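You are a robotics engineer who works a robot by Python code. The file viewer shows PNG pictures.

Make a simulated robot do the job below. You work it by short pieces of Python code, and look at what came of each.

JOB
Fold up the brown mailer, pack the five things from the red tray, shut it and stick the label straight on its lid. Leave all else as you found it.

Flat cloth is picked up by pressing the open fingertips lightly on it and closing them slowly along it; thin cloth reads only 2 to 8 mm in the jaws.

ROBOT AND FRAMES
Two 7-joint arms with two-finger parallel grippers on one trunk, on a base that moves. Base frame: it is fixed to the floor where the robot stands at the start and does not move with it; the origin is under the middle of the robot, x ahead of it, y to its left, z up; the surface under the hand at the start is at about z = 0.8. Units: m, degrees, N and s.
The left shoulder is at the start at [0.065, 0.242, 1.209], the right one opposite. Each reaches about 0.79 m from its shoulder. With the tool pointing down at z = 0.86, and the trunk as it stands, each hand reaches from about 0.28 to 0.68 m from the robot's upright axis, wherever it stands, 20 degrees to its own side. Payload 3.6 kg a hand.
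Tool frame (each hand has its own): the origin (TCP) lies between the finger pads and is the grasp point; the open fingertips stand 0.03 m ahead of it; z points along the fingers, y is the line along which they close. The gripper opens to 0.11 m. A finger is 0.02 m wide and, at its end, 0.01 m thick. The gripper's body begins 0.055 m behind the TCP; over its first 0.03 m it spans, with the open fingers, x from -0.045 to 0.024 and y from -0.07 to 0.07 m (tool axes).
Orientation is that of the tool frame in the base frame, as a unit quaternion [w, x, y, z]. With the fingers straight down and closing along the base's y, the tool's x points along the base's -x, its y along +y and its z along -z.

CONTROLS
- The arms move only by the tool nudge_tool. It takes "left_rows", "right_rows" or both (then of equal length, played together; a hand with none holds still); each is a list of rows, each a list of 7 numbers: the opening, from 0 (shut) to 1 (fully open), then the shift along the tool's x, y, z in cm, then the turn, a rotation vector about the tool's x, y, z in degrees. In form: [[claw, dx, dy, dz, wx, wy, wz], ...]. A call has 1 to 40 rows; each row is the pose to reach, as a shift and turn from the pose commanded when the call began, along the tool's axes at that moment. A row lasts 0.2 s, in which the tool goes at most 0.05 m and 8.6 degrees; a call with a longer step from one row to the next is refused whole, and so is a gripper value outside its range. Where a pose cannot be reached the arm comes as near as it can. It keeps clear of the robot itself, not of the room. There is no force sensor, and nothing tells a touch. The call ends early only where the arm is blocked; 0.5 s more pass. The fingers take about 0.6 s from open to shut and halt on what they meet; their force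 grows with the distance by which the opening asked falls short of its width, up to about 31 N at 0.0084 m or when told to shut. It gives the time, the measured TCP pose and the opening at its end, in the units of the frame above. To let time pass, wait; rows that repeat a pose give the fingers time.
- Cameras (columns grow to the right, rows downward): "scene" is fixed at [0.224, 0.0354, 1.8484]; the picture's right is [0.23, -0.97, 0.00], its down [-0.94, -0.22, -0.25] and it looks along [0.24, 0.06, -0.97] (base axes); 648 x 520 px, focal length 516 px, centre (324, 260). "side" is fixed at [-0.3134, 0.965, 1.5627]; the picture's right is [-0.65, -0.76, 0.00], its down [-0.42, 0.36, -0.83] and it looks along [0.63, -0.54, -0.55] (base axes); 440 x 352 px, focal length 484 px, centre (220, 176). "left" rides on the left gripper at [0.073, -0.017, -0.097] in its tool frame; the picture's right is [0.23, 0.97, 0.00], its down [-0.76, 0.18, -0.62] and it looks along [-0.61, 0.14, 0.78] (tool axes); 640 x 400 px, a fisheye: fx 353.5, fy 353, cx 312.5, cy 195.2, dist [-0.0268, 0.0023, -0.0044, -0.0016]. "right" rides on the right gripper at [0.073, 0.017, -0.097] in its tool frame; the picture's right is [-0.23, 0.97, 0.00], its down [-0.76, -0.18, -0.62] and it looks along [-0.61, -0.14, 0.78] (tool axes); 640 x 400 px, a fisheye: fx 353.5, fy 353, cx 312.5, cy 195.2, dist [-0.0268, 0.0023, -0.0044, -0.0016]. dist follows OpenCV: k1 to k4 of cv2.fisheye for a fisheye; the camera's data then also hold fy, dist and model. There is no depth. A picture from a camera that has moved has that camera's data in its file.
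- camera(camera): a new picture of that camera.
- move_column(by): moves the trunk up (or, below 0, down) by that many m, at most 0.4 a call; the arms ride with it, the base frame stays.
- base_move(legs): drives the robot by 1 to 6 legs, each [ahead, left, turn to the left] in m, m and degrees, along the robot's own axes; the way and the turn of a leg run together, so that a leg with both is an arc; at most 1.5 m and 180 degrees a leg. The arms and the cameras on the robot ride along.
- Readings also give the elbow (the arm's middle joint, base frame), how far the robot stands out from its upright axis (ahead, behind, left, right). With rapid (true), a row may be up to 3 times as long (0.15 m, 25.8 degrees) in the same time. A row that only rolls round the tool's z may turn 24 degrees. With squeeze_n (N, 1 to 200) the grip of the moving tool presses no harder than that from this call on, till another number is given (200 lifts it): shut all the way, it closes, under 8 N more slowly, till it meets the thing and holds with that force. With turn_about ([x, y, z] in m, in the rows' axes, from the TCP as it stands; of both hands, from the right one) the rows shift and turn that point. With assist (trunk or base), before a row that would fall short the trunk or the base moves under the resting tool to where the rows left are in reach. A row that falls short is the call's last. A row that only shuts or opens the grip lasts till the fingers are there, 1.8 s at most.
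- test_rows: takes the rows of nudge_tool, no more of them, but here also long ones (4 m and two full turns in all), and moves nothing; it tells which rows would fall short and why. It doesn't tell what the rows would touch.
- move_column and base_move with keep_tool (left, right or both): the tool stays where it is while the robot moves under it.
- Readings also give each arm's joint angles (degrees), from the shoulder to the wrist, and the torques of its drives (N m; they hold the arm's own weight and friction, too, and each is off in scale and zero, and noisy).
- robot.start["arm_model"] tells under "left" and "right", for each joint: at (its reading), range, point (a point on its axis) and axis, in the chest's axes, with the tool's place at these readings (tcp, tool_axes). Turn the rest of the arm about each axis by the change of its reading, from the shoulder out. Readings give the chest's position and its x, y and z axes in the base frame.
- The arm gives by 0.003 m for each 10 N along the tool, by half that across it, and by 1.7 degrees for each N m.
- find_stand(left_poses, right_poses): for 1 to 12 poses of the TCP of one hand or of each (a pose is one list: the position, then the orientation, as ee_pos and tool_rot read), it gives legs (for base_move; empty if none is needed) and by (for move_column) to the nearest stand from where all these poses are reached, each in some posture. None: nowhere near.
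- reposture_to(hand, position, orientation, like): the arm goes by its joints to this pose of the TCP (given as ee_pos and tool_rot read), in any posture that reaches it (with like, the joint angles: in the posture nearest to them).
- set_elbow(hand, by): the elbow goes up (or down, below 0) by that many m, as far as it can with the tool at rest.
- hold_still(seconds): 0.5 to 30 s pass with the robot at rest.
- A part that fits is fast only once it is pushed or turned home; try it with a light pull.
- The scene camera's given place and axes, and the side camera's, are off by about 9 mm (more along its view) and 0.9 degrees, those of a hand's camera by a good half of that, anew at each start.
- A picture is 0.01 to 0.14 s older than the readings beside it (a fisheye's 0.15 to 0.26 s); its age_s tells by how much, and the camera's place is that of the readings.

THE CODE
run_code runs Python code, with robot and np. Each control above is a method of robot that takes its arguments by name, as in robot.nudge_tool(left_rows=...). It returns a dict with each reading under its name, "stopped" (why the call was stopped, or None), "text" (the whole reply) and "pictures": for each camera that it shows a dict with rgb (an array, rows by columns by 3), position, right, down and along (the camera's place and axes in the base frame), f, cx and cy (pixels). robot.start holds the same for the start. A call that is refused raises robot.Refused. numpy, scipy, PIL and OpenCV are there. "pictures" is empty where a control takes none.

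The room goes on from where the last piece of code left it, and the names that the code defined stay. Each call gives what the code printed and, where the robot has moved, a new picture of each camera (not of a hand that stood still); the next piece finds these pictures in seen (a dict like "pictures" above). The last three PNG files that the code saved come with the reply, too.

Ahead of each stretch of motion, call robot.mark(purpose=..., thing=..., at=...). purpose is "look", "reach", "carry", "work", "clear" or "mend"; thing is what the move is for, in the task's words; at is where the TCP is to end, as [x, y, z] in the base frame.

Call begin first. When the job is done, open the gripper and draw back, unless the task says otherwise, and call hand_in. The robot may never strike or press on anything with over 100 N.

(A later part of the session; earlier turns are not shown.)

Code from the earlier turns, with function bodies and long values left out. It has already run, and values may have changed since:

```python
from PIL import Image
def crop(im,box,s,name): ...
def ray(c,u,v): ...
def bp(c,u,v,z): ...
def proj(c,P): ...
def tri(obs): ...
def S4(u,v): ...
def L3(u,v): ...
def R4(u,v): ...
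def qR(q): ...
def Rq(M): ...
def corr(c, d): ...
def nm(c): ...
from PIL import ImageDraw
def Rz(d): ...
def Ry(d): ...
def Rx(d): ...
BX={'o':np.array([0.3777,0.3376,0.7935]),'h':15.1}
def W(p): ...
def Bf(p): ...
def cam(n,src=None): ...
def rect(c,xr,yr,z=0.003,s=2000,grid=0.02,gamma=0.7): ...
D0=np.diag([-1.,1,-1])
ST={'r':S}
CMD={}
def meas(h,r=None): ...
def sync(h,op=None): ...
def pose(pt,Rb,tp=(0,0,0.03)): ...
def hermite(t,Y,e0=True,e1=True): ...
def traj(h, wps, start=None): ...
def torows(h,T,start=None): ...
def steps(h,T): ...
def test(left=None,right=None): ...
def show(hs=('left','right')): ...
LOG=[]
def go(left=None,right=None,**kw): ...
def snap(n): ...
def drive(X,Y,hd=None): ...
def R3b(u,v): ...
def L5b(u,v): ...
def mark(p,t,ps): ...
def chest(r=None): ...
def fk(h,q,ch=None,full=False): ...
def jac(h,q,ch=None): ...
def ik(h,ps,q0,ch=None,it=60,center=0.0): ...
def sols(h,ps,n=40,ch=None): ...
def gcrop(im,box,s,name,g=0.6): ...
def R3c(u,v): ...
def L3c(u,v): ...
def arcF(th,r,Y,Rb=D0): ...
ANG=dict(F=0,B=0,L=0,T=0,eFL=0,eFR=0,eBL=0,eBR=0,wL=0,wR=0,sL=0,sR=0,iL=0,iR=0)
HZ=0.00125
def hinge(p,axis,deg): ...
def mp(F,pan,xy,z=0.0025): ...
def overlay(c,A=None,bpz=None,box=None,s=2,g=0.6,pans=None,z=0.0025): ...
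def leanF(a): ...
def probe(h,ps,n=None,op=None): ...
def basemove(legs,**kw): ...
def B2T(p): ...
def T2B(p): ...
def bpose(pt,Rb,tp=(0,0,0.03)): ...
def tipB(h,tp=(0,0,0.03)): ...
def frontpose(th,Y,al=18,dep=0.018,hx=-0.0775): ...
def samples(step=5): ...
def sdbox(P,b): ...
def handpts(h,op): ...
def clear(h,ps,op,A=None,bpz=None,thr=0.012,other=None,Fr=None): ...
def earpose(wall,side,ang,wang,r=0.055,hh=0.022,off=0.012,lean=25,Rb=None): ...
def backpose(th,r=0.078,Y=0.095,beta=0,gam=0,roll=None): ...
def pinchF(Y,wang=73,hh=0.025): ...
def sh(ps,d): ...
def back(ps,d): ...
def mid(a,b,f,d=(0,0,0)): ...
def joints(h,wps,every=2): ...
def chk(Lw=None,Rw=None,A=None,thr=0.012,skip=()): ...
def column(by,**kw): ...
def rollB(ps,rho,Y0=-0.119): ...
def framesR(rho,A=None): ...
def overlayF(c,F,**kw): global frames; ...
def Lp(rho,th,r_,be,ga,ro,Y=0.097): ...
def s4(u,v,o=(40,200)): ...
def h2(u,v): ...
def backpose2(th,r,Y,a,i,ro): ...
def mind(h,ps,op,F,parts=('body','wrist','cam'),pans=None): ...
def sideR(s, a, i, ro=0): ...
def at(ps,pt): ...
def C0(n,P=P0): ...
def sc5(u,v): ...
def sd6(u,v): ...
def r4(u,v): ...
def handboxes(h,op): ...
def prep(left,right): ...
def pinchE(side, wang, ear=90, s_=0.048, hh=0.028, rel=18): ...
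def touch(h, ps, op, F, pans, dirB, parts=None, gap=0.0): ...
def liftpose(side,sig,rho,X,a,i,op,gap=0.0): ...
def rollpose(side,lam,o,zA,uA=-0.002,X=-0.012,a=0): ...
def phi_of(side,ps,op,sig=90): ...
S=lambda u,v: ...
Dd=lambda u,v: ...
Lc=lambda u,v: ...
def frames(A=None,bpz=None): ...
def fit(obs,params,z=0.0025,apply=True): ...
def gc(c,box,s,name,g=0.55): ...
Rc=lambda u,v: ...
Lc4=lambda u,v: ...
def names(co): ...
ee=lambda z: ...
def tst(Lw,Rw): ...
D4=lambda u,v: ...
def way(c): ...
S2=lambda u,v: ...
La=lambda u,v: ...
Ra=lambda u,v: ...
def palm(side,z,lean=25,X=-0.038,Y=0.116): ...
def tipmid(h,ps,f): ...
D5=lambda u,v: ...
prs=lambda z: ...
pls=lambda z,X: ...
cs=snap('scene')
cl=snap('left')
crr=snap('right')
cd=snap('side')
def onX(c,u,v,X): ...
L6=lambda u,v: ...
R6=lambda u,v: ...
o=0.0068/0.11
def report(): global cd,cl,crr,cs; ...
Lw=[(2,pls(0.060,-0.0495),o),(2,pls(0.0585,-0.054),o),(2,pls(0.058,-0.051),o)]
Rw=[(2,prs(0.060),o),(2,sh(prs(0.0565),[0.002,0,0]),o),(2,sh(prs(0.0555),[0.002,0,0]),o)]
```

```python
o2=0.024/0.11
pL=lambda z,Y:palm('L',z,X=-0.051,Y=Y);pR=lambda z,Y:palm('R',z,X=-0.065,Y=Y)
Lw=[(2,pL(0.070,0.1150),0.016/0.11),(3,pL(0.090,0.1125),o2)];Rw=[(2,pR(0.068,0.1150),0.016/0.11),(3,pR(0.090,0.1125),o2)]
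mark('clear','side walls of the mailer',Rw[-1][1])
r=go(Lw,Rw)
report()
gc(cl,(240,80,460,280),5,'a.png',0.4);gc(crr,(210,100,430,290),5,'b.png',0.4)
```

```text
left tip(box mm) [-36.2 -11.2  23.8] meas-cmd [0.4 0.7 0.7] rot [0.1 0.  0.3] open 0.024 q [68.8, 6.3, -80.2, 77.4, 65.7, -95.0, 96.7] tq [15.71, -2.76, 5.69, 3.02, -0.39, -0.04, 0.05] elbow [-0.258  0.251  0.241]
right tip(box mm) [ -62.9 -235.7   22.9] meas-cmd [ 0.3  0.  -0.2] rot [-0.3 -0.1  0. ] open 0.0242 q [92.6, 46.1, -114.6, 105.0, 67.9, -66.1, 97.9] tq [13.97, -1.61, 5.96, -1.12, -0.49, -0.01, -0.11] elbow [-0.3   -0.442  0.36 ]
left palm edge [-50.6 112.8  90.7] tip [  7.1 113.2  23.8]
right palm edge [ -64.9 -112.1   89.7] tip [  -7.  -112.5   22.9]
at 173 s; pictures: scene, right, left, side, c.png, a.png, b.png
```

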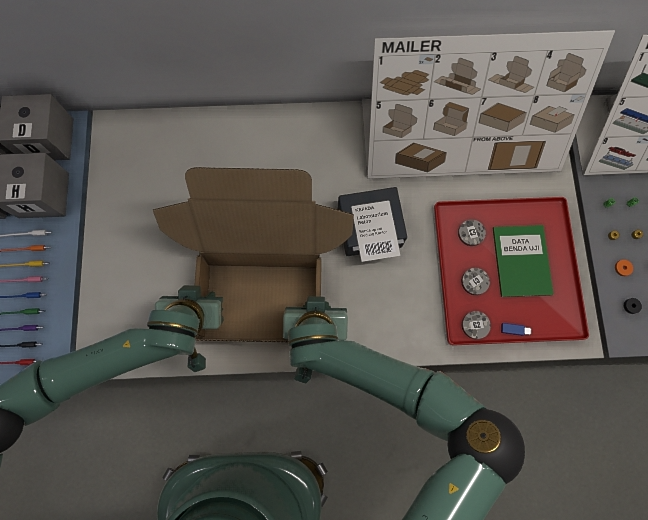

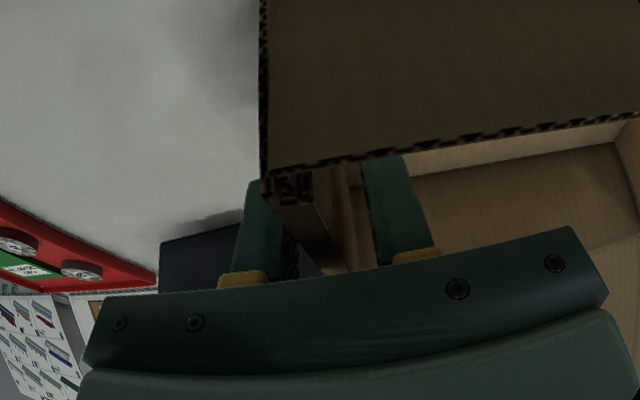

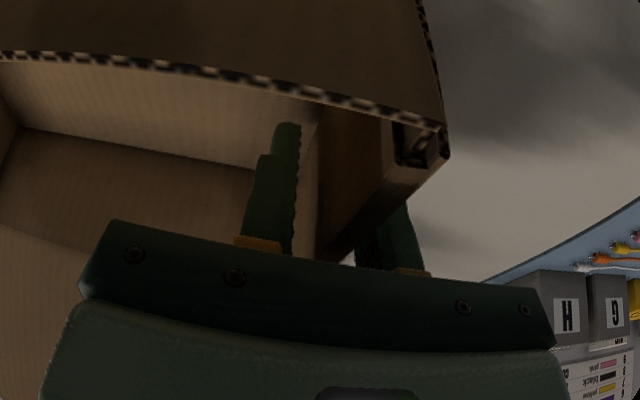

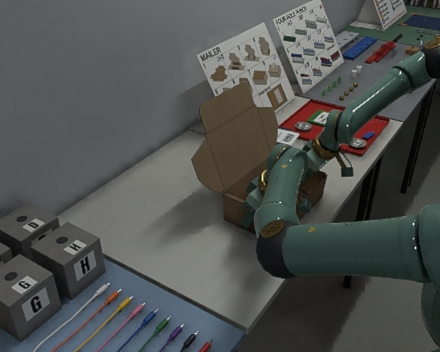

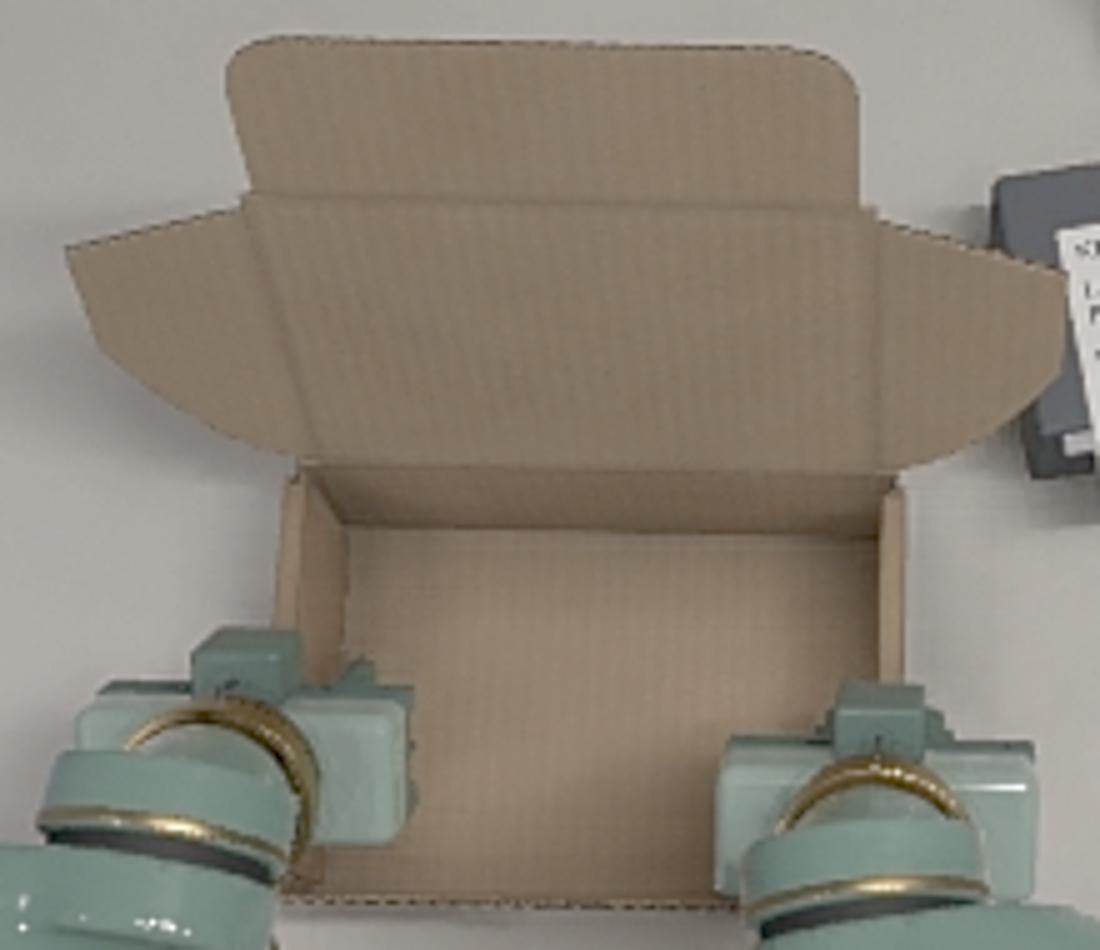

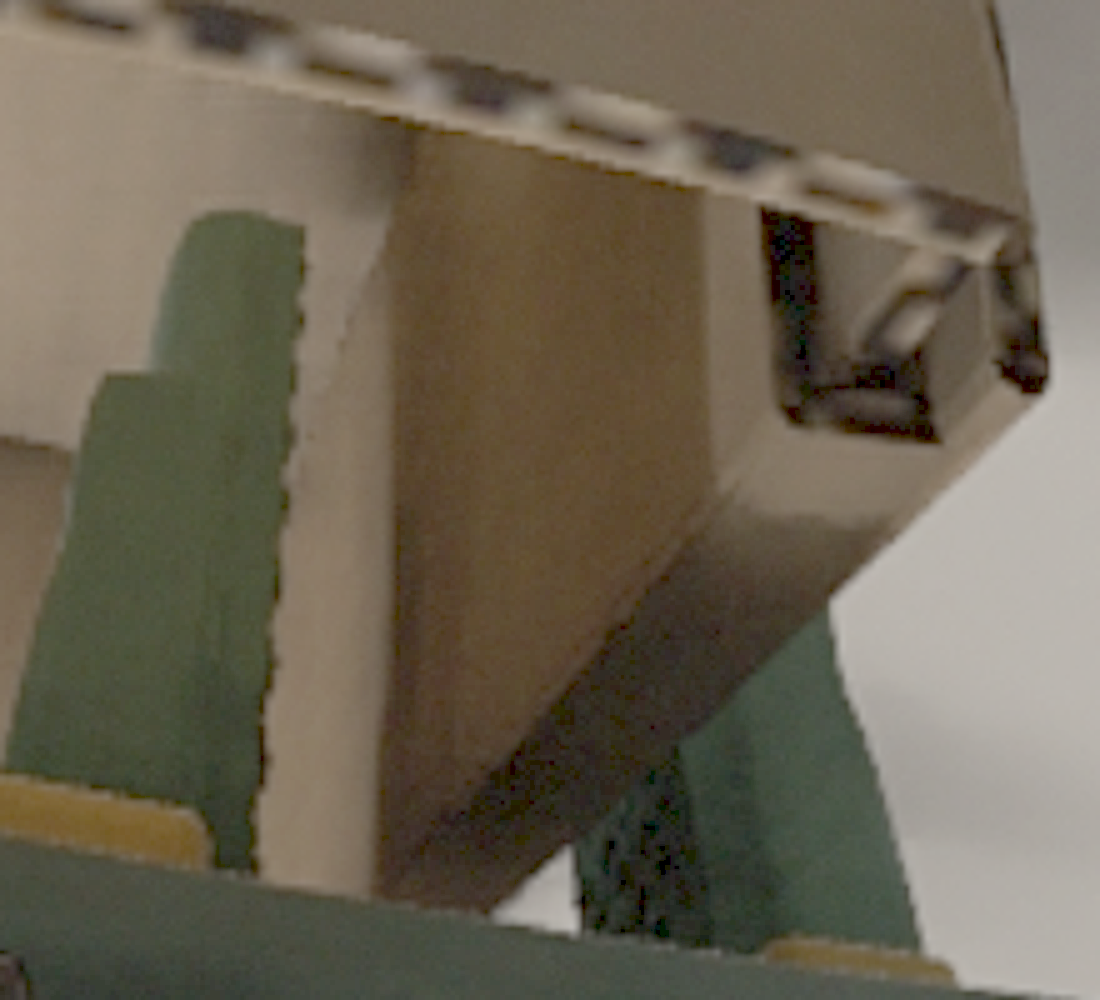

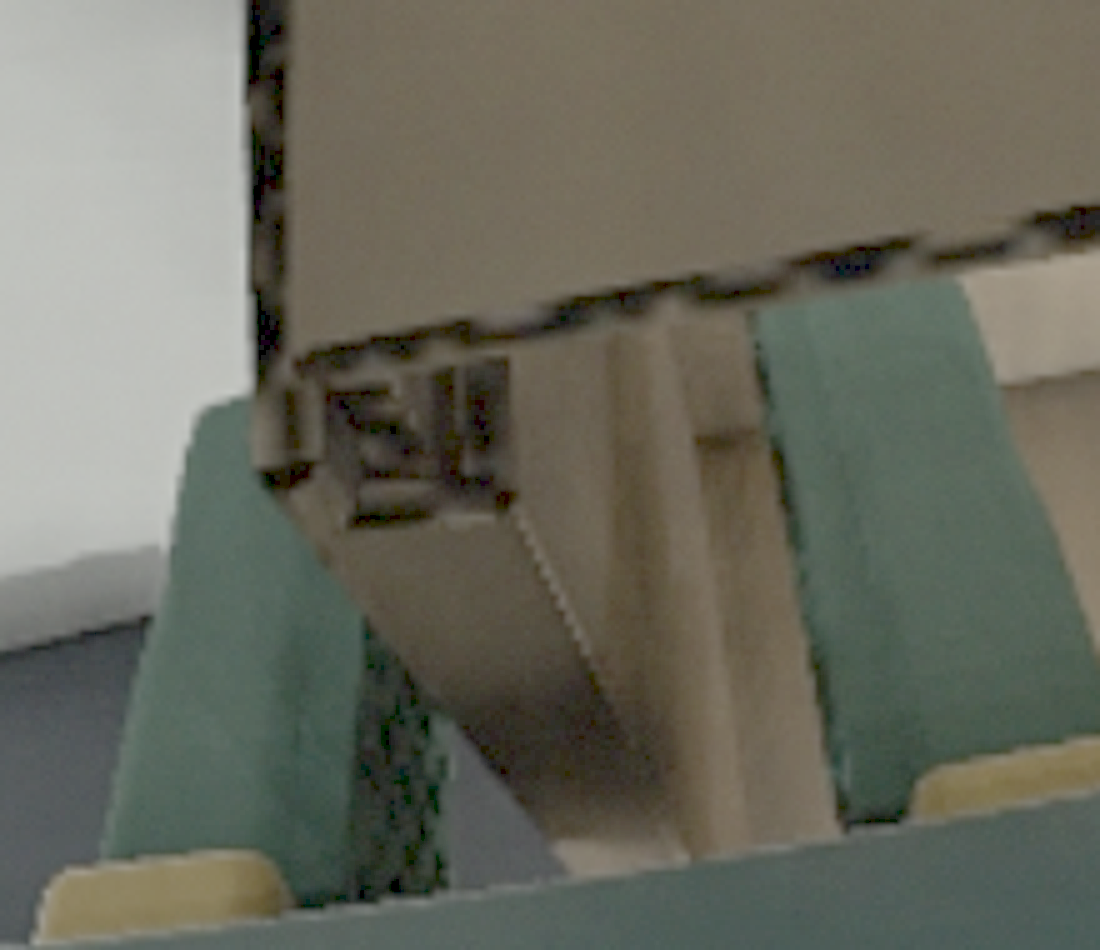

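```python
ANG.update(iL=180,iR=180,sL=90,sR=90,B=84,F=85.5)
sync('left',0.024/0.11);sync('right',0.024/0.11)
gc(cs,(425,190,600,355),7,'a.png',0.8);gc(cd,(270,90,400,165),10,'b.png',0.7);gc(crr,(0,185,170,310),8,'c.png',0.6)
```

```text
at 173 s; pictures: a.png, b.png, c.png
```

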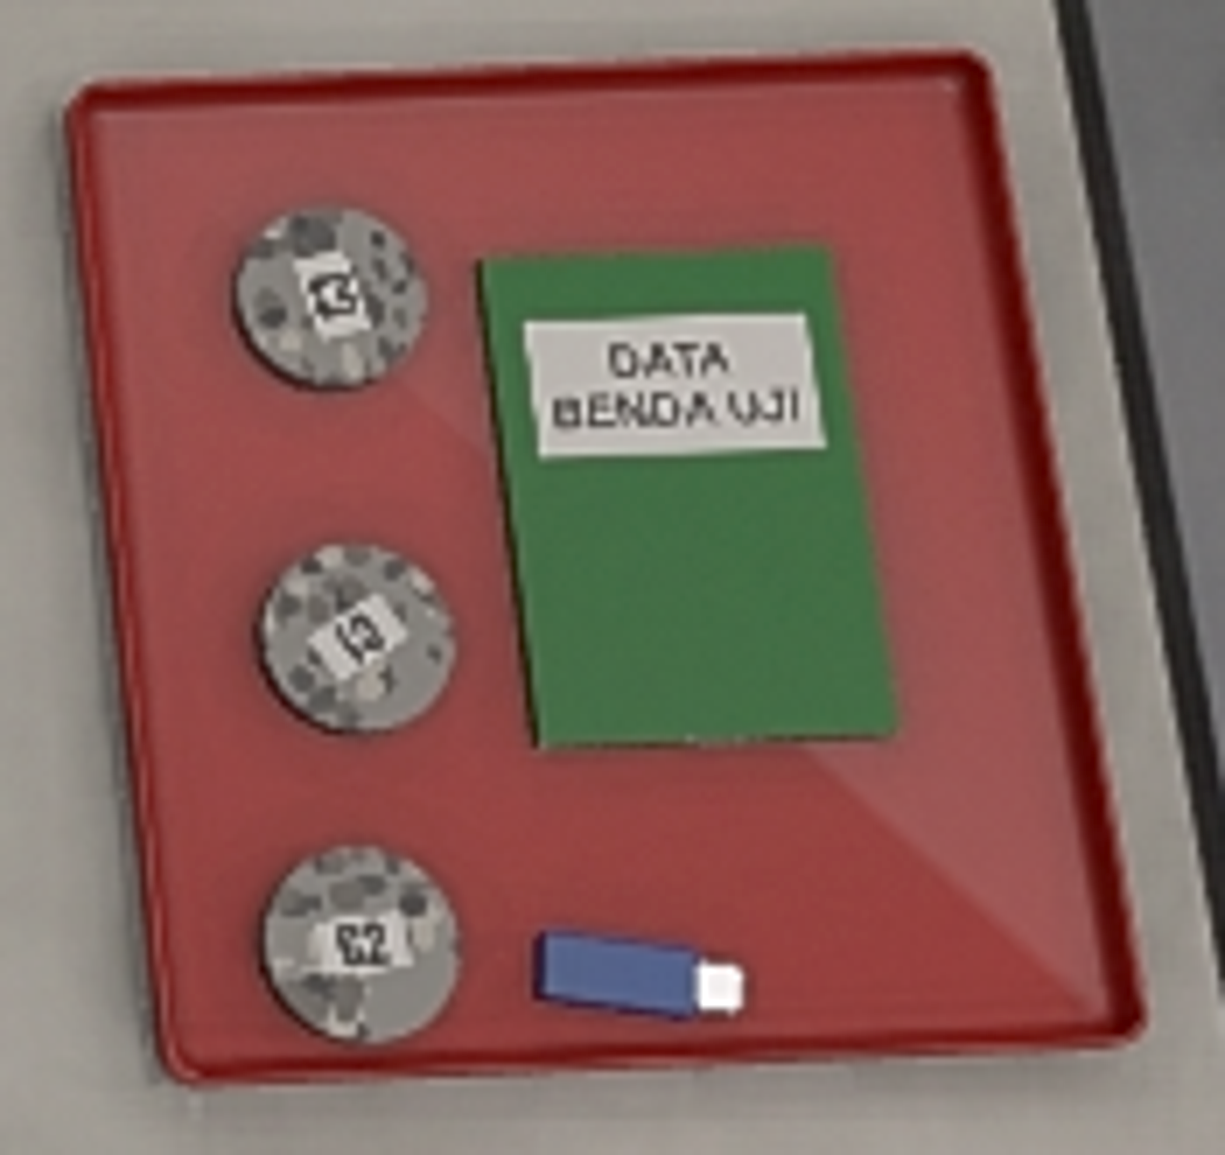

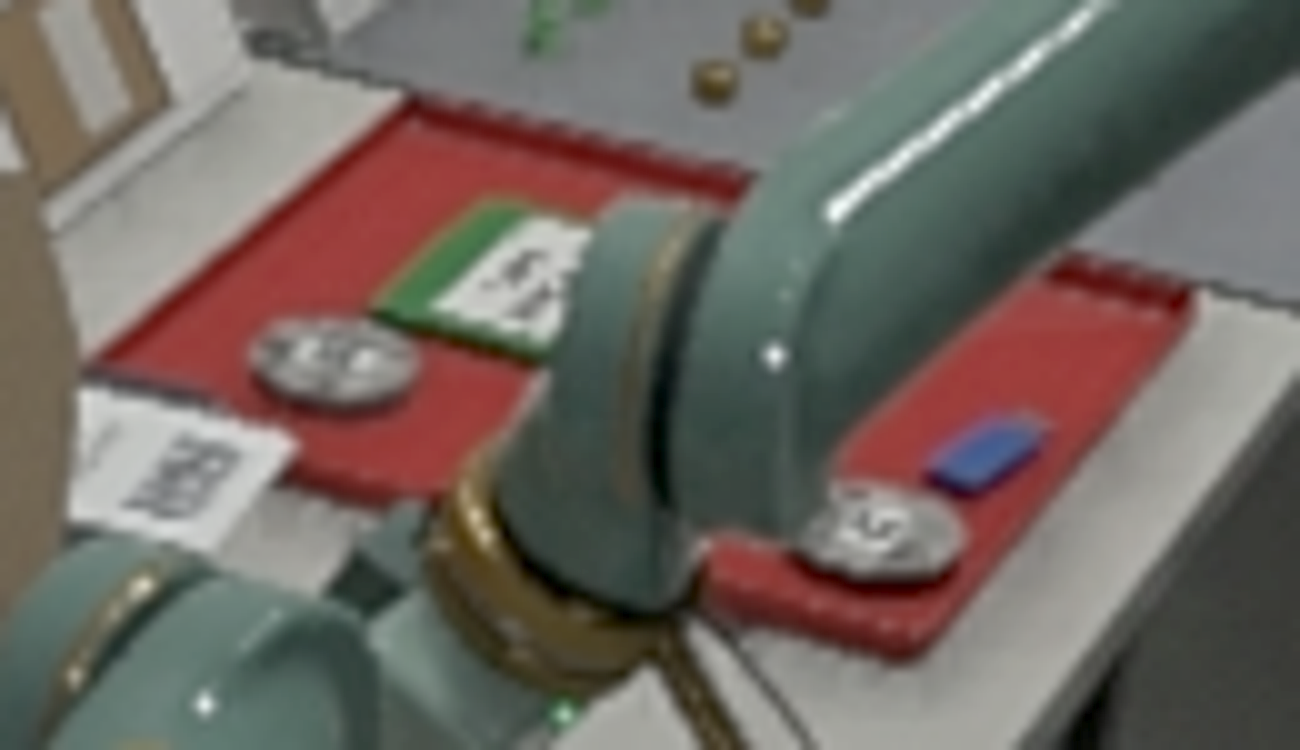

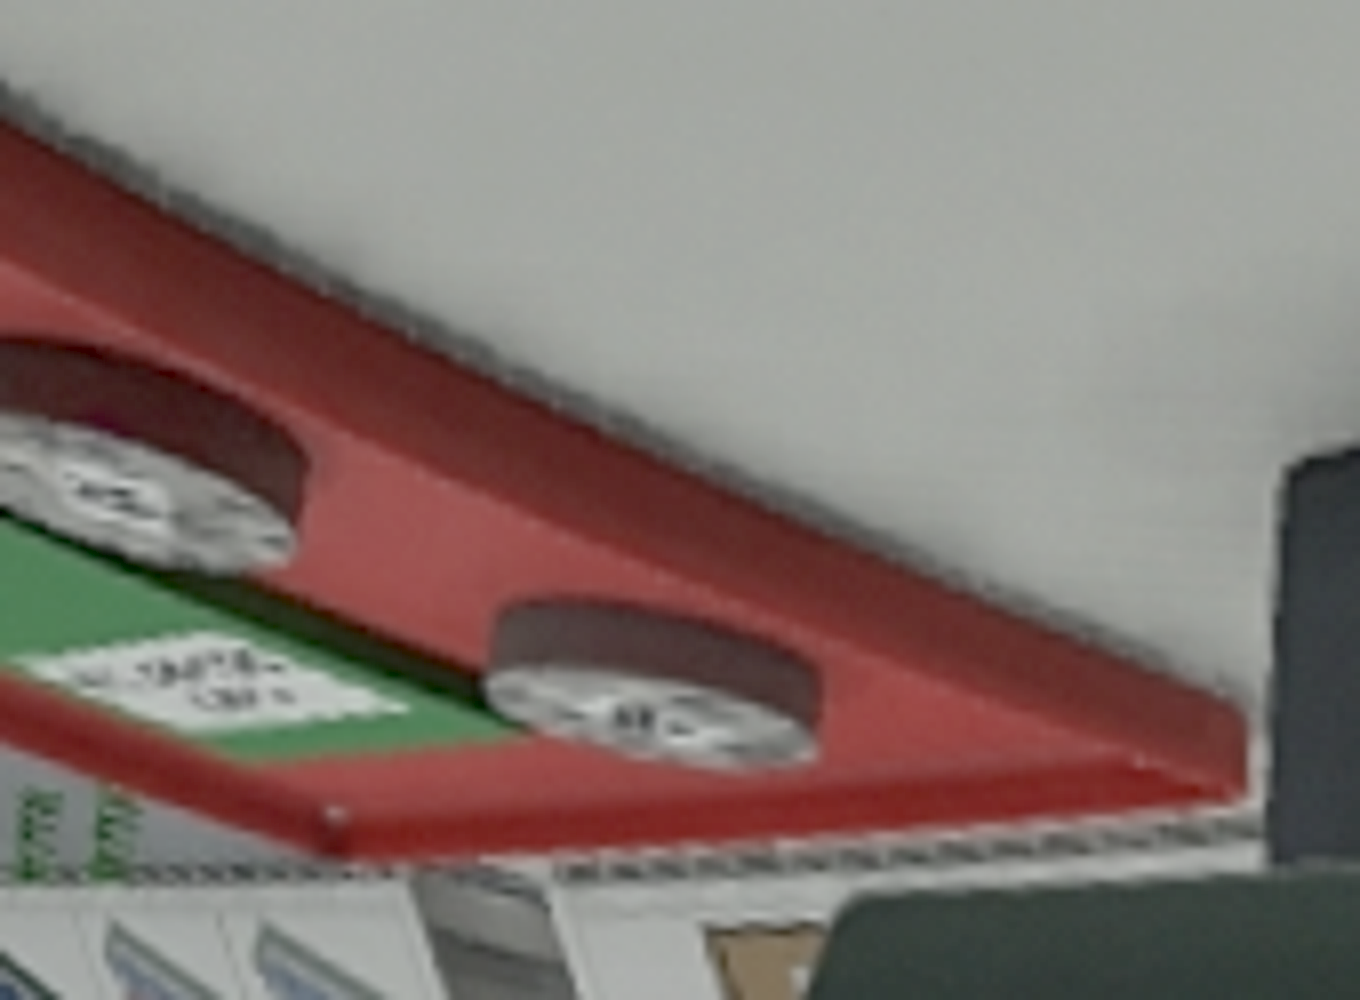

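```python
S7=lambda u,v:(425+u/7-.5,190+v/7-.5);R8=lambda u,v:(u/8-.5,185+v/8-.5);D10=lambda u,v:(270+u/10-.5,90+v/10-.5)
def T3(o):
    t=tri(o);return t
for n,o in dict(far=[(cs,*S7(333,295)),(crr,*R8(650,715)),(cd,*D10(335,352))],mid=[(cs,*S7(359,636)),(crr,*R8(125,495))],near=[(cs,*S7(362,943)),(cd,*D10(880,528))],bookBR=[(cs,*S7(831,245)),(crr,*R8(245,762)),(cd,*D10(490,198))],bookBL=[(cs,*S7(485,261)),(crr,*R8(530,738)),(cd,*D10(375,310))]).items():
    t=tri(o);t=t[0] if isinstance(t,tuple) else t;print(n,np.round(Bf(t)*1000,1))
# side heights in the right camera
def hgt(c,top,bot,P):
    # height difference along the vertical near point P
    o=np.array(c['position']);dh=np.linalg.norm((W(P)-o)[:2]);z=lambda uv:(lambda d:o[2]+d[2]/np.linalg.norm(d[:2])*dh)(ray(c,*uv));return np.round((z(top)-0.8)*1000,1),np.round((z(bot)-0.8)*1000,1)
print('disc side',hgt(crr,R8(665,662),R8(665,601),[0.085-0.012,-0.56+0.025,0]),'book',hgt(crr,R8(400,677),R8(405,642),[0.05,-0.61,0]),'rim',hgt(crr,R8(800,612),R8(820,520),[0.04,-0.49,0]))
for z in (0.010,0.015):
    print(z,{n:np.round(Bf(bp(cs,*S7(*uv),0.8+z))[:2]*1000,1).tolist() for n,uv in dict(far=(333,295),farL=(238,295),farR=(428,295),mid=(359,636),near=(362,943),nearL=(264,943),nearR=(460,943),bBL=(485,261),bBR=(831,245),bFR=(899,734),bFL=(540,744),uBL=(545,931),uFL=(542,996),uBR=(699,950),uFR=(694,1015),uT=(743,988),tBL=(68,90),tBR=(990,48),tFR=(1147,1040),tFL=(165,1085)).items()})
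```

```text
far [  83.3 -564.4   15.3]
mid [ -19.5 -560.7   14.5]
near [-110.2 -552.6   15.6]
bookBR [  94.4 -715.6   11.4]
bookBL [  92.  -611.2   12. ]
disc side (np.float64(12.5), np.float64(3.7)) book (np.float64(12.3), np.float64(6.7)) rim (np.float64(16.3), np.float64(4.1))
0.01 {'far': [84.0, -565.6], 'farL': [85.0, -537.3], 'farR': [83.1, -593.9], 'mid': [-19.6, -562.4], 'near': [-108.7, -553.9], 'nearL': [-107.7, -525.9], 'nearR': [-109.6, -581.9], 'bBL': [93.0, -612.1], 'bBR': [94.5, -716.2], 'bFR': [-53.8, -715.7], 'bFL': [-53.1, -611.4], 'uBL': [-107.1, -606.6], 'uFL': [-125.5, -603.5], 'uBR': [-114.0, -649.9], 'uFR': [-132.3, -646.1], 'uT': [-125.2, -661.0], 'tBL': [151.3, -492.1], 'tBR': [155.1, -773.0], 'tFR': [-143.8, -773.7], 'tFL': [-146.7, -494.0]}
0.015 {'far': [82.6, -564.0], 'farL': [83.5, -535.8], 'farR': [81.6, -592.2], 'mid': [-20.5, -560.9], 'near': [-109.2, -552.4], 'nearL': [-108.2, -524.6], 'nearR': [-110.2, -580.2], 'bBL': [91.5, -610.3], 'bBR': [92.9, -713.9], 'bFR': [-54.6, -713.4], 'bFL': [-53.9, -609.7], 'uBL': [-107.6, -604.8], 'uFL': [-125.9, -601.8], 'uBR': [-114.5, -647.9], 'uFR': [-132.7, -644.1], 'uT': [-125.6, -659.0], 'tBL': [149.5, -490.9], 'tBR': [153.3, -770.4], 'tFR': [-144.2, -771.2], 'tFL': [-147.0, -492.8]}
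at 173 s; pictures: none, as the robot has not moved
```

```python
from scipy.spatial.transform import Rotation as R
def quat(M): q=R.from_matrix(M).as_quat();return [q[3],q[0],q[1],q[2]]
def pl7(ps): return [float(v) for v in list(ps[0])+quat(ps[1])]
def wingpose(side,L,phi,t=50,l=0.097,d=0.052,up=1,backoff=0.0):
    s=1 if side=='L' else -1;F=frames({'L':L,'w'+side:phi})['w'+side];t=np.radians(t)
    z=-np.array([np.cos(t),s*np.sin(t),0]);xx=up*np.array([np.sin(t),-s*np.cos(t),0]);M=F[:3,:3]@np.array([xx,np.cross(z,xx),z]).T
    p=(F@np.r_[np.array([0.1555+l,s*(0.1065+d),HZ])-z*backoff,1])[:3]
    return pose(p,M)
IT=dict(far=(0.083,-0.564),mid=(-0.020,-0.561),near=(-0.1095,-0.5527),book=(0.0195,-0.6632),usb=(-0.1198,-0.6265))
pk=[pose([*IT[k],0.005],D0) for k in IT]
pc=[bpose([0,0,0.006],Rz(90)@D0),bpose([0.022,0.044,0.013],D0),bpose([0,0,0.12],Rz(90)@D0)]
r=robot.find_stand(right_poses=[pl7(p) for p in pk+pc]);print(r['text'])
for up in(1,-1):
    P={sd:[wingpose(sd,L,ph,up=up) for L,ph in((-17,0),(-10,45),(5,92),(28,92),(48,92))] for sd in 'LR'}
    print(up,[np.round(Bf(p[0])*1000).tolist() for p in P['R']])
    r=robot.find_stand(left_poses=[pl7(p) for p in P['L']],right_poses=[pl7(p) for p in P['R']]);print(r['text'])
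```

```text
legs: [[0.15, -0.075, 0.0]]
by: -0.2
1 [[71.0, -312.0, 186.0], [8.0, -287.0, 205.0], [-43.0, -228.0, 196.0], [-83.0, -226.0, 159.0], [-103.0, -225.0, 115.0]]
legs: None
by: None
-1 [[71.0, -312.0, 186.0], [8.0, -287.0, 205.0], [-43.0, -228.0, 196.0], [-83.0, -226.0, 159.0], [-103.0, -225.0, 115.0]]
legs: None
by: None
at 173 s; pictures: scene, side
```

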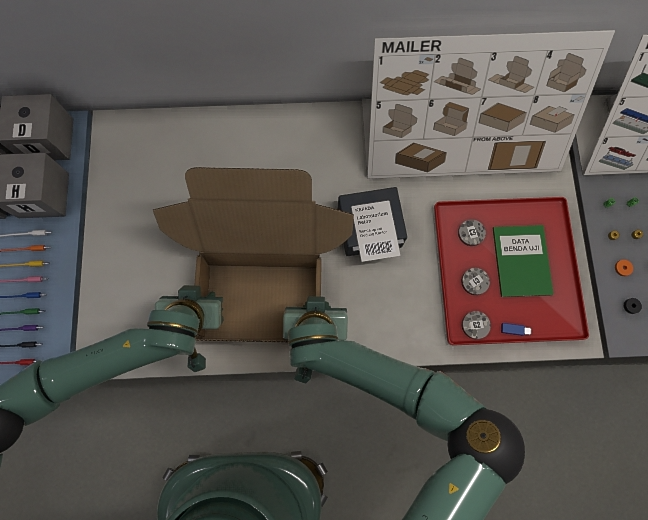

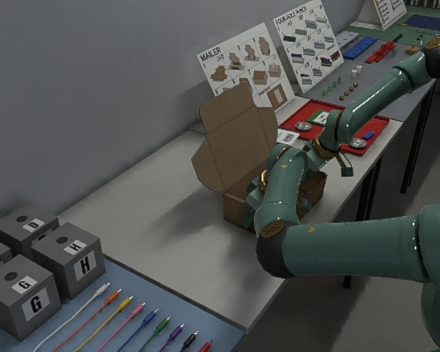

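```python
x0,y0,h0=ST['r']['robot x, y, heading'];c0,C0=chest()
def chat(X,Y,hd=0.0,dz=0.0):
    w=W([X,Y,0]);dR=Rz(BX['h']+hd-h0);c=dR@(c0-[x0,y0,0])+[w[0],w[1],0];return c+[0,0,dz],dR@C0
def reach(h,Ps,ch,q0=None):
    q=np.array(q0 if q0 is not None else ST['r'][h+'_joint angles']);out=[]
    for p in Ps:
        q,e,a,el=ik(h,p,q,ch,it=60,center=0.3);out.append((round(e*1000),round(a),int(q[3])))
    return out
for X,Y in[(-0.56,-0.30),(-0.52,-0.30),(-0.50,-0.22),(-0.50,-0.28),(-0.47,-0.25),(-0.47,-0.18)]:
    print(X,Y,reach('right',pk+pc,chat(X,Y)))
print(np.round(Bf(c0),3),ST['r']['stands out'])
gc(cs,(140,350,400,520),4,'a.png',0.7);gc(cd,(220,150,440,352),4,'b.png',0.6)
```

```text
-0.56 -0.3 [(0, 0, 30), (0, 0, 80), (0, 0, 104), (0, 0, 60), (0, 0, 105), (960, 177, 4), (956, 102, 4), (1033, 174, 4)]
-0.52 -0.3 [(0, 0, 56), (0, 0, 92), (0, 0, 113), (0, 0, 75), (0, 0, 113), (101, 9, 31), (964, 168, 4), (876, 175, 4)]
-0.5 -0.22 [(0, 0, 61), (0, 0, 94), (0, 0, 115), (0, 0, 72), (0, 0, 111), (0, 0, 66), (0, 0, 45), (0, 0, 75)]
-0.5 -0.28 [(0, 0, 64), (0, 0, 97), (0, 0, 117), (0, 0, 80), (0, 0, 116), (14, 1, 47), (124, 11, 32), (0, 0, 58)]
-0.47 -0.25 [(0, 0, 74), (0, 0, 103), (0, 0, 123), (0, 0, 85), (0, 0, 120), (0, 0, 66), (37, 3, 45), (0, 0, 75)]
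-0.47 -0.18 [(0, 0, 69), (0, 0, 98), (0, 0, 118), (0, 0, 75), (0, 0, 112), (0, 0, 83), (0, 0, 68), (0, 0, 91)]
[-0.551  0.005  0.393] [0.578, 0.328, 0.313, 0.523]
at 173 s; pictures: a.png, b.png
```

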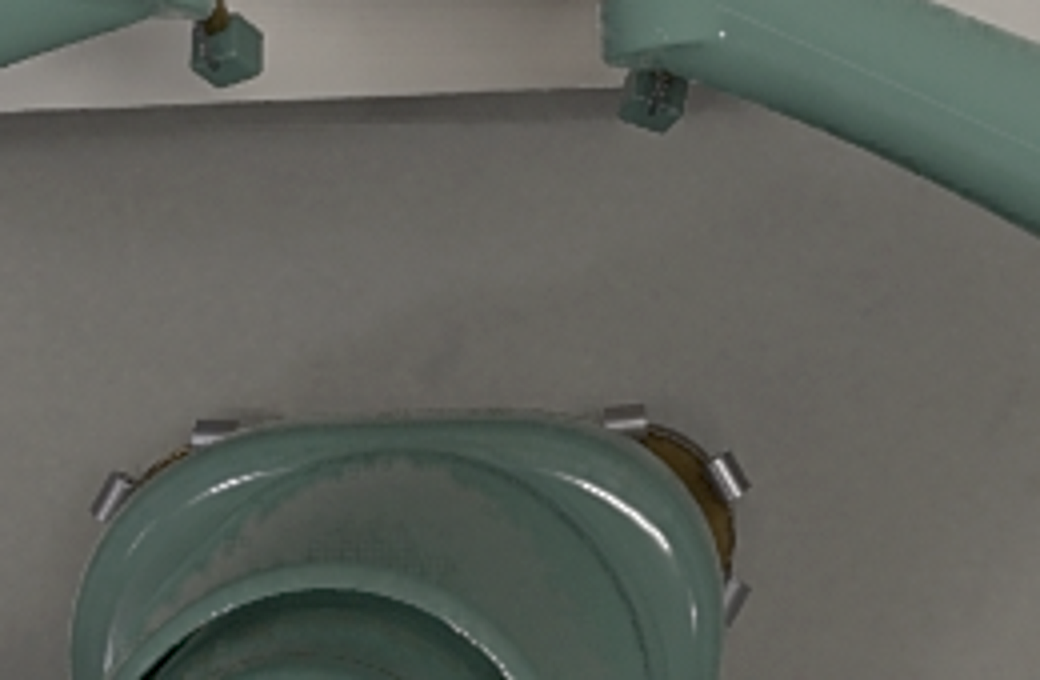

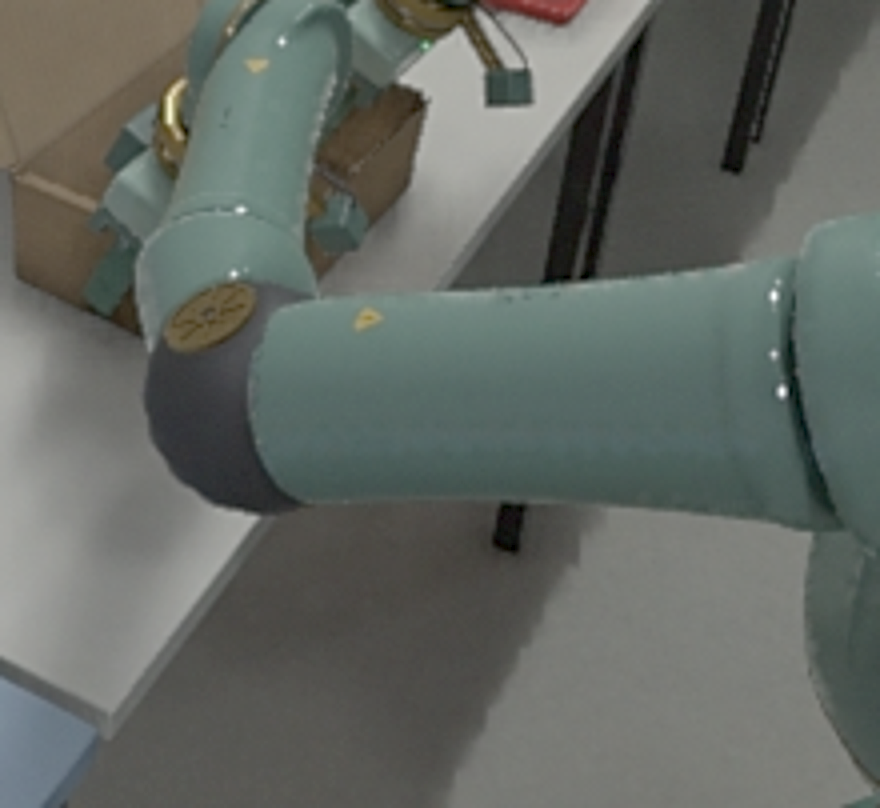

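```python
ST_X,ST_Y=-0.50,-0.165
rb=Bf([x0,y0,0]);dX,dY=ST_X-rb[0],ST_Y-rb[1];print(dX,dY)
cL=CMD['left'][:2];cR=CMD['right'][:2]
l1=bpose([-0.010,0.114,0.098],leanF(22));l2=pose([-0.11-dX,0.19-dY,0.17],leanF(10))
r1=bpose([-0.025,-0.114,0.098],leanF(20));r2=pose([-0.05-dX,-0.50-dY,0.125],D0)
Lw=[(3,l1,0.3),(8,l2,0.3)];Rw=[(3,r1,0.3),(8,r2,0.9)]
chk(Lw,Rw,thr=0.004,skip=('f',));print(tst(Lw,Rw))
print(reach('right',pk+pc,chat(ST_X,ST_Y)))
```

```text
0.10435235860447345 -0.17068064082001072
(14, 'every row is in reach')
[(0, 0, 55), (0, 0, 89), (0, 0, 111), (0, 0, 63), (0, 0, 104), (0, 0, 78), (0, 0, 63), (0, 0, 87)]
at 173 s; pictures: scene, side
```

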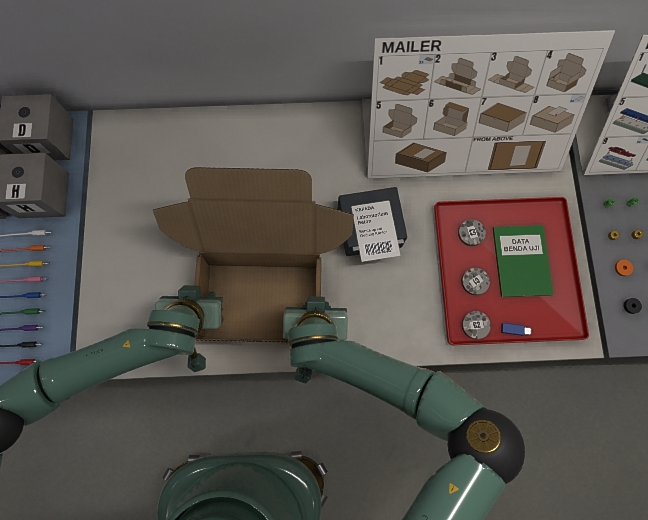

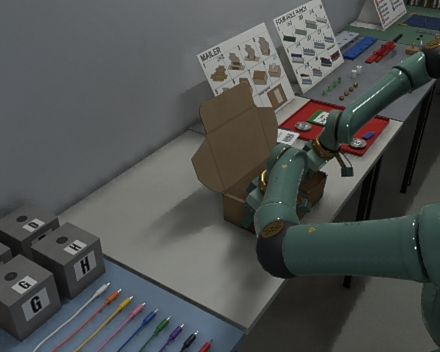

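```python
chk(Lw,Rw,thr=0.002)
mark('clear','the folded mailer',r2)
r=go(Lw,Rw)
w=W([ST_X,ST_Y,0])
mark('reach','green booklet in the red tray',pose([-0.05,-0.50,0.125],D0))
r=basemove(drive(w[0],w[1]))
sync('left',0.3);sync('right',0.9)
cs=snap('scene');crr=snap('right');cd=snap('side')
overlay(cs,box=(110,160,400,380),s=4).save('c.png')
```

```text
left tip(box mm) [-213.2  361.5  170.6] meas-cmd [1.2 0.9 0.6] rot [ 0.1 -0.1 -0.2] open 0.0332 q [71.2, 82.9, -61.7, 131.2, 113.9, -104.5, 80.1] tq [7.77, 4.22, 6.1, 0.37, -0.08, -0.04, 0.05] elbow [-0.47   0.553  0.373]
right tip(box mm) [-154.6 -329.5  125.4] meas-cmd [-0.3 -0.2  0.4] rot [-0.  -0.2 -0.3] open 0.0992 q [112.7, 64.2, -115.9, 110.8, 117.9, -90.2, 72.0] tq [12.41, -3.79, 6.57, -1.94, -0.08, 0.0, -0.12] elbow [-0.374 -0.508  0.413]
None time: 179.1
 [-0.5014 -0.1635 -0.8   ] 15.0
left tip(box mm) [-109.   191.   170.6] meas-cmd [1.1 0.9 0.6] rot [ 0.1 -0.1 -0. ] open 0.0332 q [71.2, 82.9, -61.7, 131.2, 113.8, -104.5, 80.1] tq [7.73, 5.03, 5.89, 0.21, -0.11, 0.09, 0.01] elbow [-0.364  0.384  0.374]
right tip(box mm) [ -52.3 -498.4  126.4] meas-cmd [0.2 1.6 1.4] rot [-0.  -0.2 -0.1] open 0.0992 q [112.7, 64.1, -115.9, 110.8, 117.8, -90.2, 72.1] tq [12.41, -3.69, 6.66, -1.62, -0.13, -0.01, -0.15] elbow [-0.272 -0.676  0.418]
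at 179 s; pictures: scene, right, left, side, c.png
```

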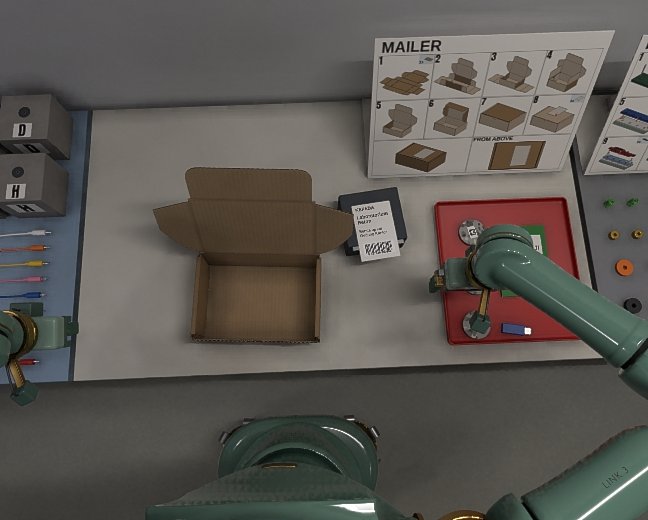

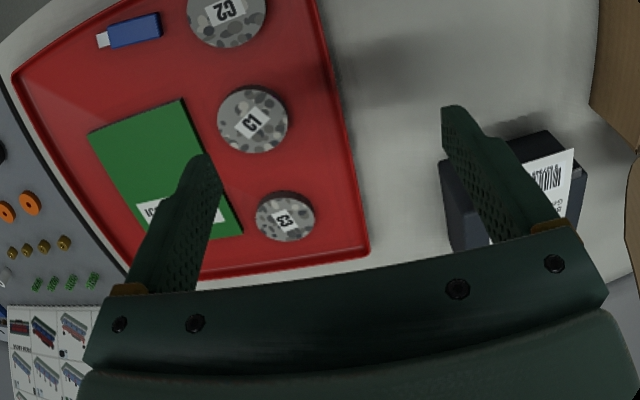

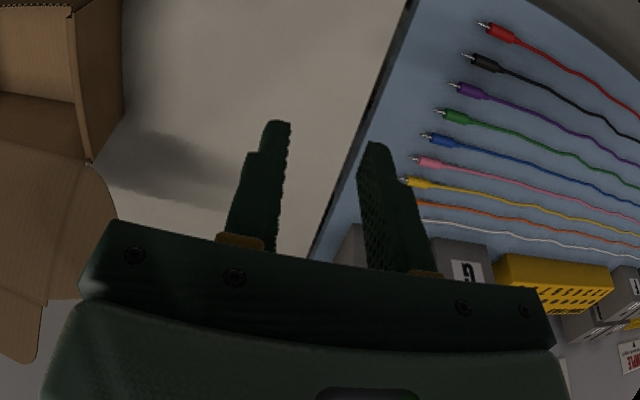

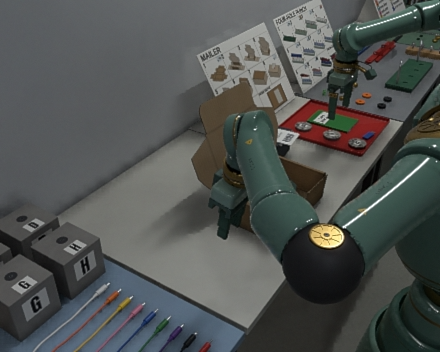

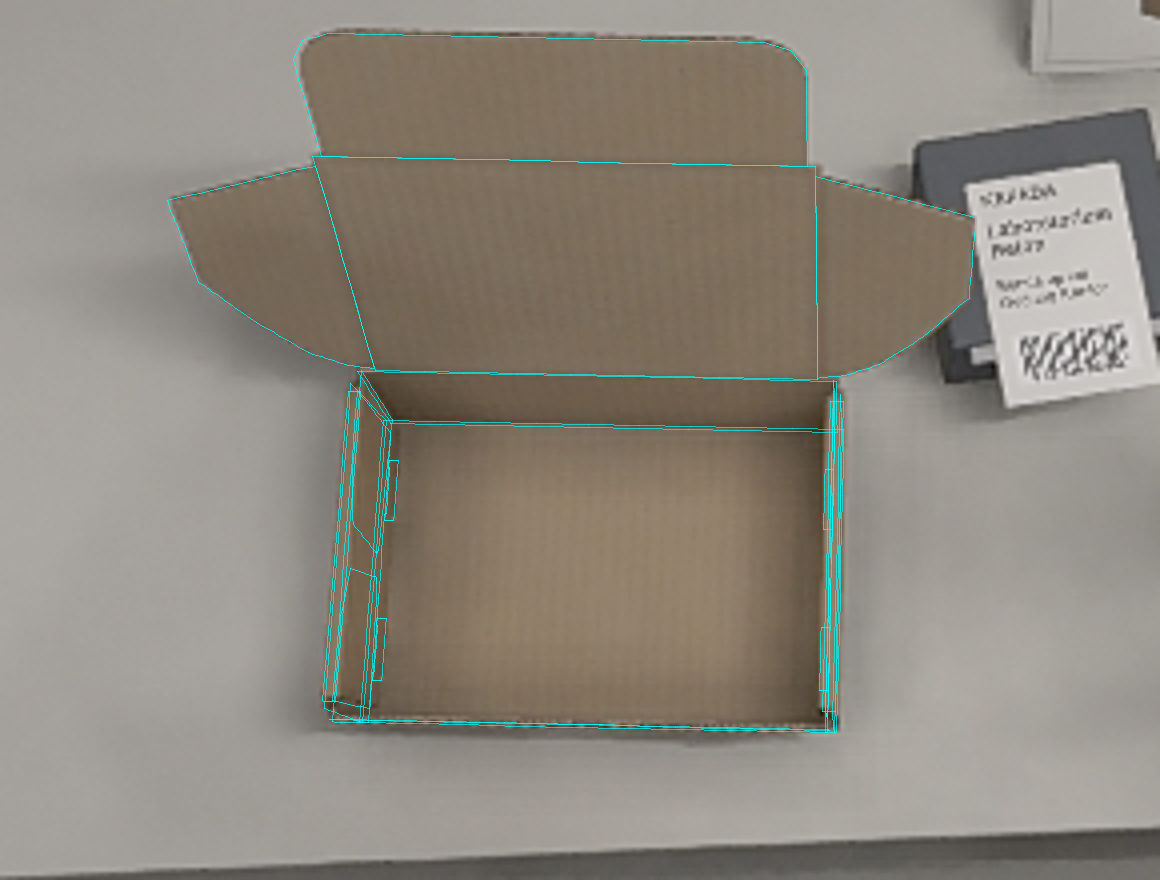

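```python
def drawpts(c,polys,box=None,s=2,g=0.6,name='a.png'):
    im=c['rgb'];box=box or(0,0,im.shape[1],im.shape[0])
    I=Image.fromarray(im).crop(box);I=I.resize((I.width*s,I.height*s),Image.BICUBIC);I=Image.fromarray((255*(np.array(I)/255.)**g).astype(np.uint8));d=ImageDraw.Draw(I,'RGBA')
    for pl in polys:
        V=np.array(pl);V=np.concatenate([np.linspace(a,b,8) for a,b in zip(V,V[1:])]);uv=(proj(c,W(V))+.5-box[:2])*s
        d.line([tuple(p) for p in uv],fill=(0,255,255,200))
    I.save(name)
circ=lambda x,y,z,r=0.028:[[x+r*np.cos(t),y+r*np.sin(t),z] for t in np.linspace(0,2*np.pi,25)]
def rectp(x,y,z,a,b,h): return [list(np.array([x,y,z])+Rz(h)@[i*a/2,j*b/2,0]) for i,j in((1,1),(1,-1),(-1,-1),(-1,1),(1,1))]
polys=[circ(*IT[k],0.0145) for k in('far','mid','near')]+[rectp(*IT['book'],0.0115,0.148,0.105,0),rectp(*IT['usb'],0.012,0.019,0.044,-9)]
drawpts(crr,polys,(0,0,400,300),3)
```

```text
at 179 s; pictures: a.png
```

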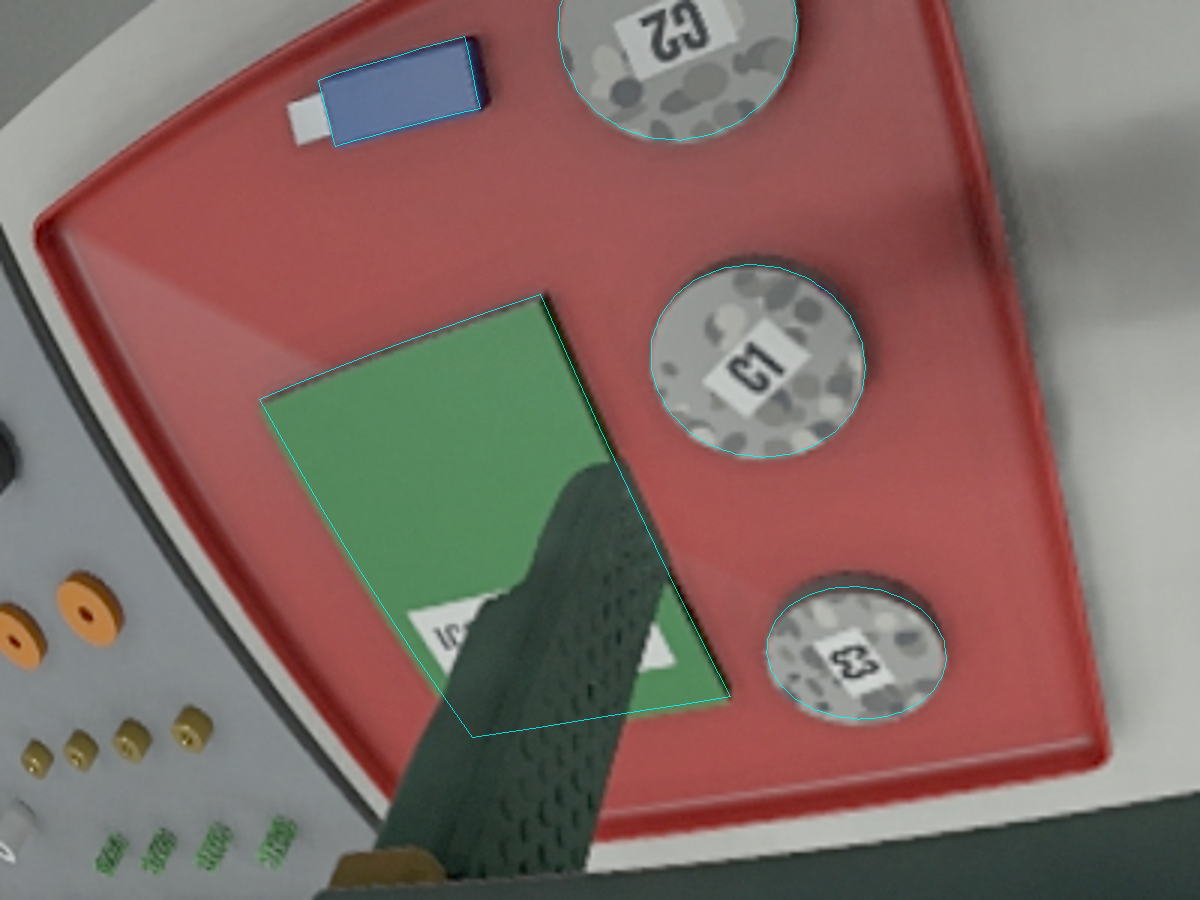

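```python
bx,by=0.0205,-0.6632
g=lambda z:pose([bx,by,z],D0)
Rw=[(5,pose([bx-0.008,by+0.02,0.070],D0),1.0),(3,g(0.020),1.0)]
print(tst(None,Rw))
mark('reach','green booklet',g(0.004))
r=go(right=Rw)
crr=snap('right')
m=meas('right');tips=[[list(Bf(m[0]+m[1]@[xx,sy*0.055,0.03])*[1,1,0]+[0,0,0.0115]) for xx in(-0.01,0.01)] for sy in(1,-1)]
drawpts(crr,polys+tips,None,2)
```

```text
(8, 'every row is in reach')
left tip(box mm) [-108.9  190.6  170.7] meas-cmd [ 0.1 -0.4  0.1] rot [0. 0. 0.] open 0.0332 q [71.1, 82.8, -61.8, 131.1, 113.6, -104.3, 80.1] tq [7.94, 4.64, 5.9, 0.28, -0.1, -0.01, 0.0] elbow [-0.364  0.384  0.374]
right tip(box mm) [  21.2 -663.9   17.6] meas-cmd [ 0.7 -0.7 -2.4] rot [0.1 0.2 0.1] open 0.11 q [92.3, 57.8, -112.0, 63.9, 121.1, -76.2, 25.7] tq [14.48, 0.19, 5.17, -2.86, -0.22, 0.13, -0.11] elbow [-0.239 -0.655  0.357]
at 181 s; pictures: scene, right, side, a.png
```

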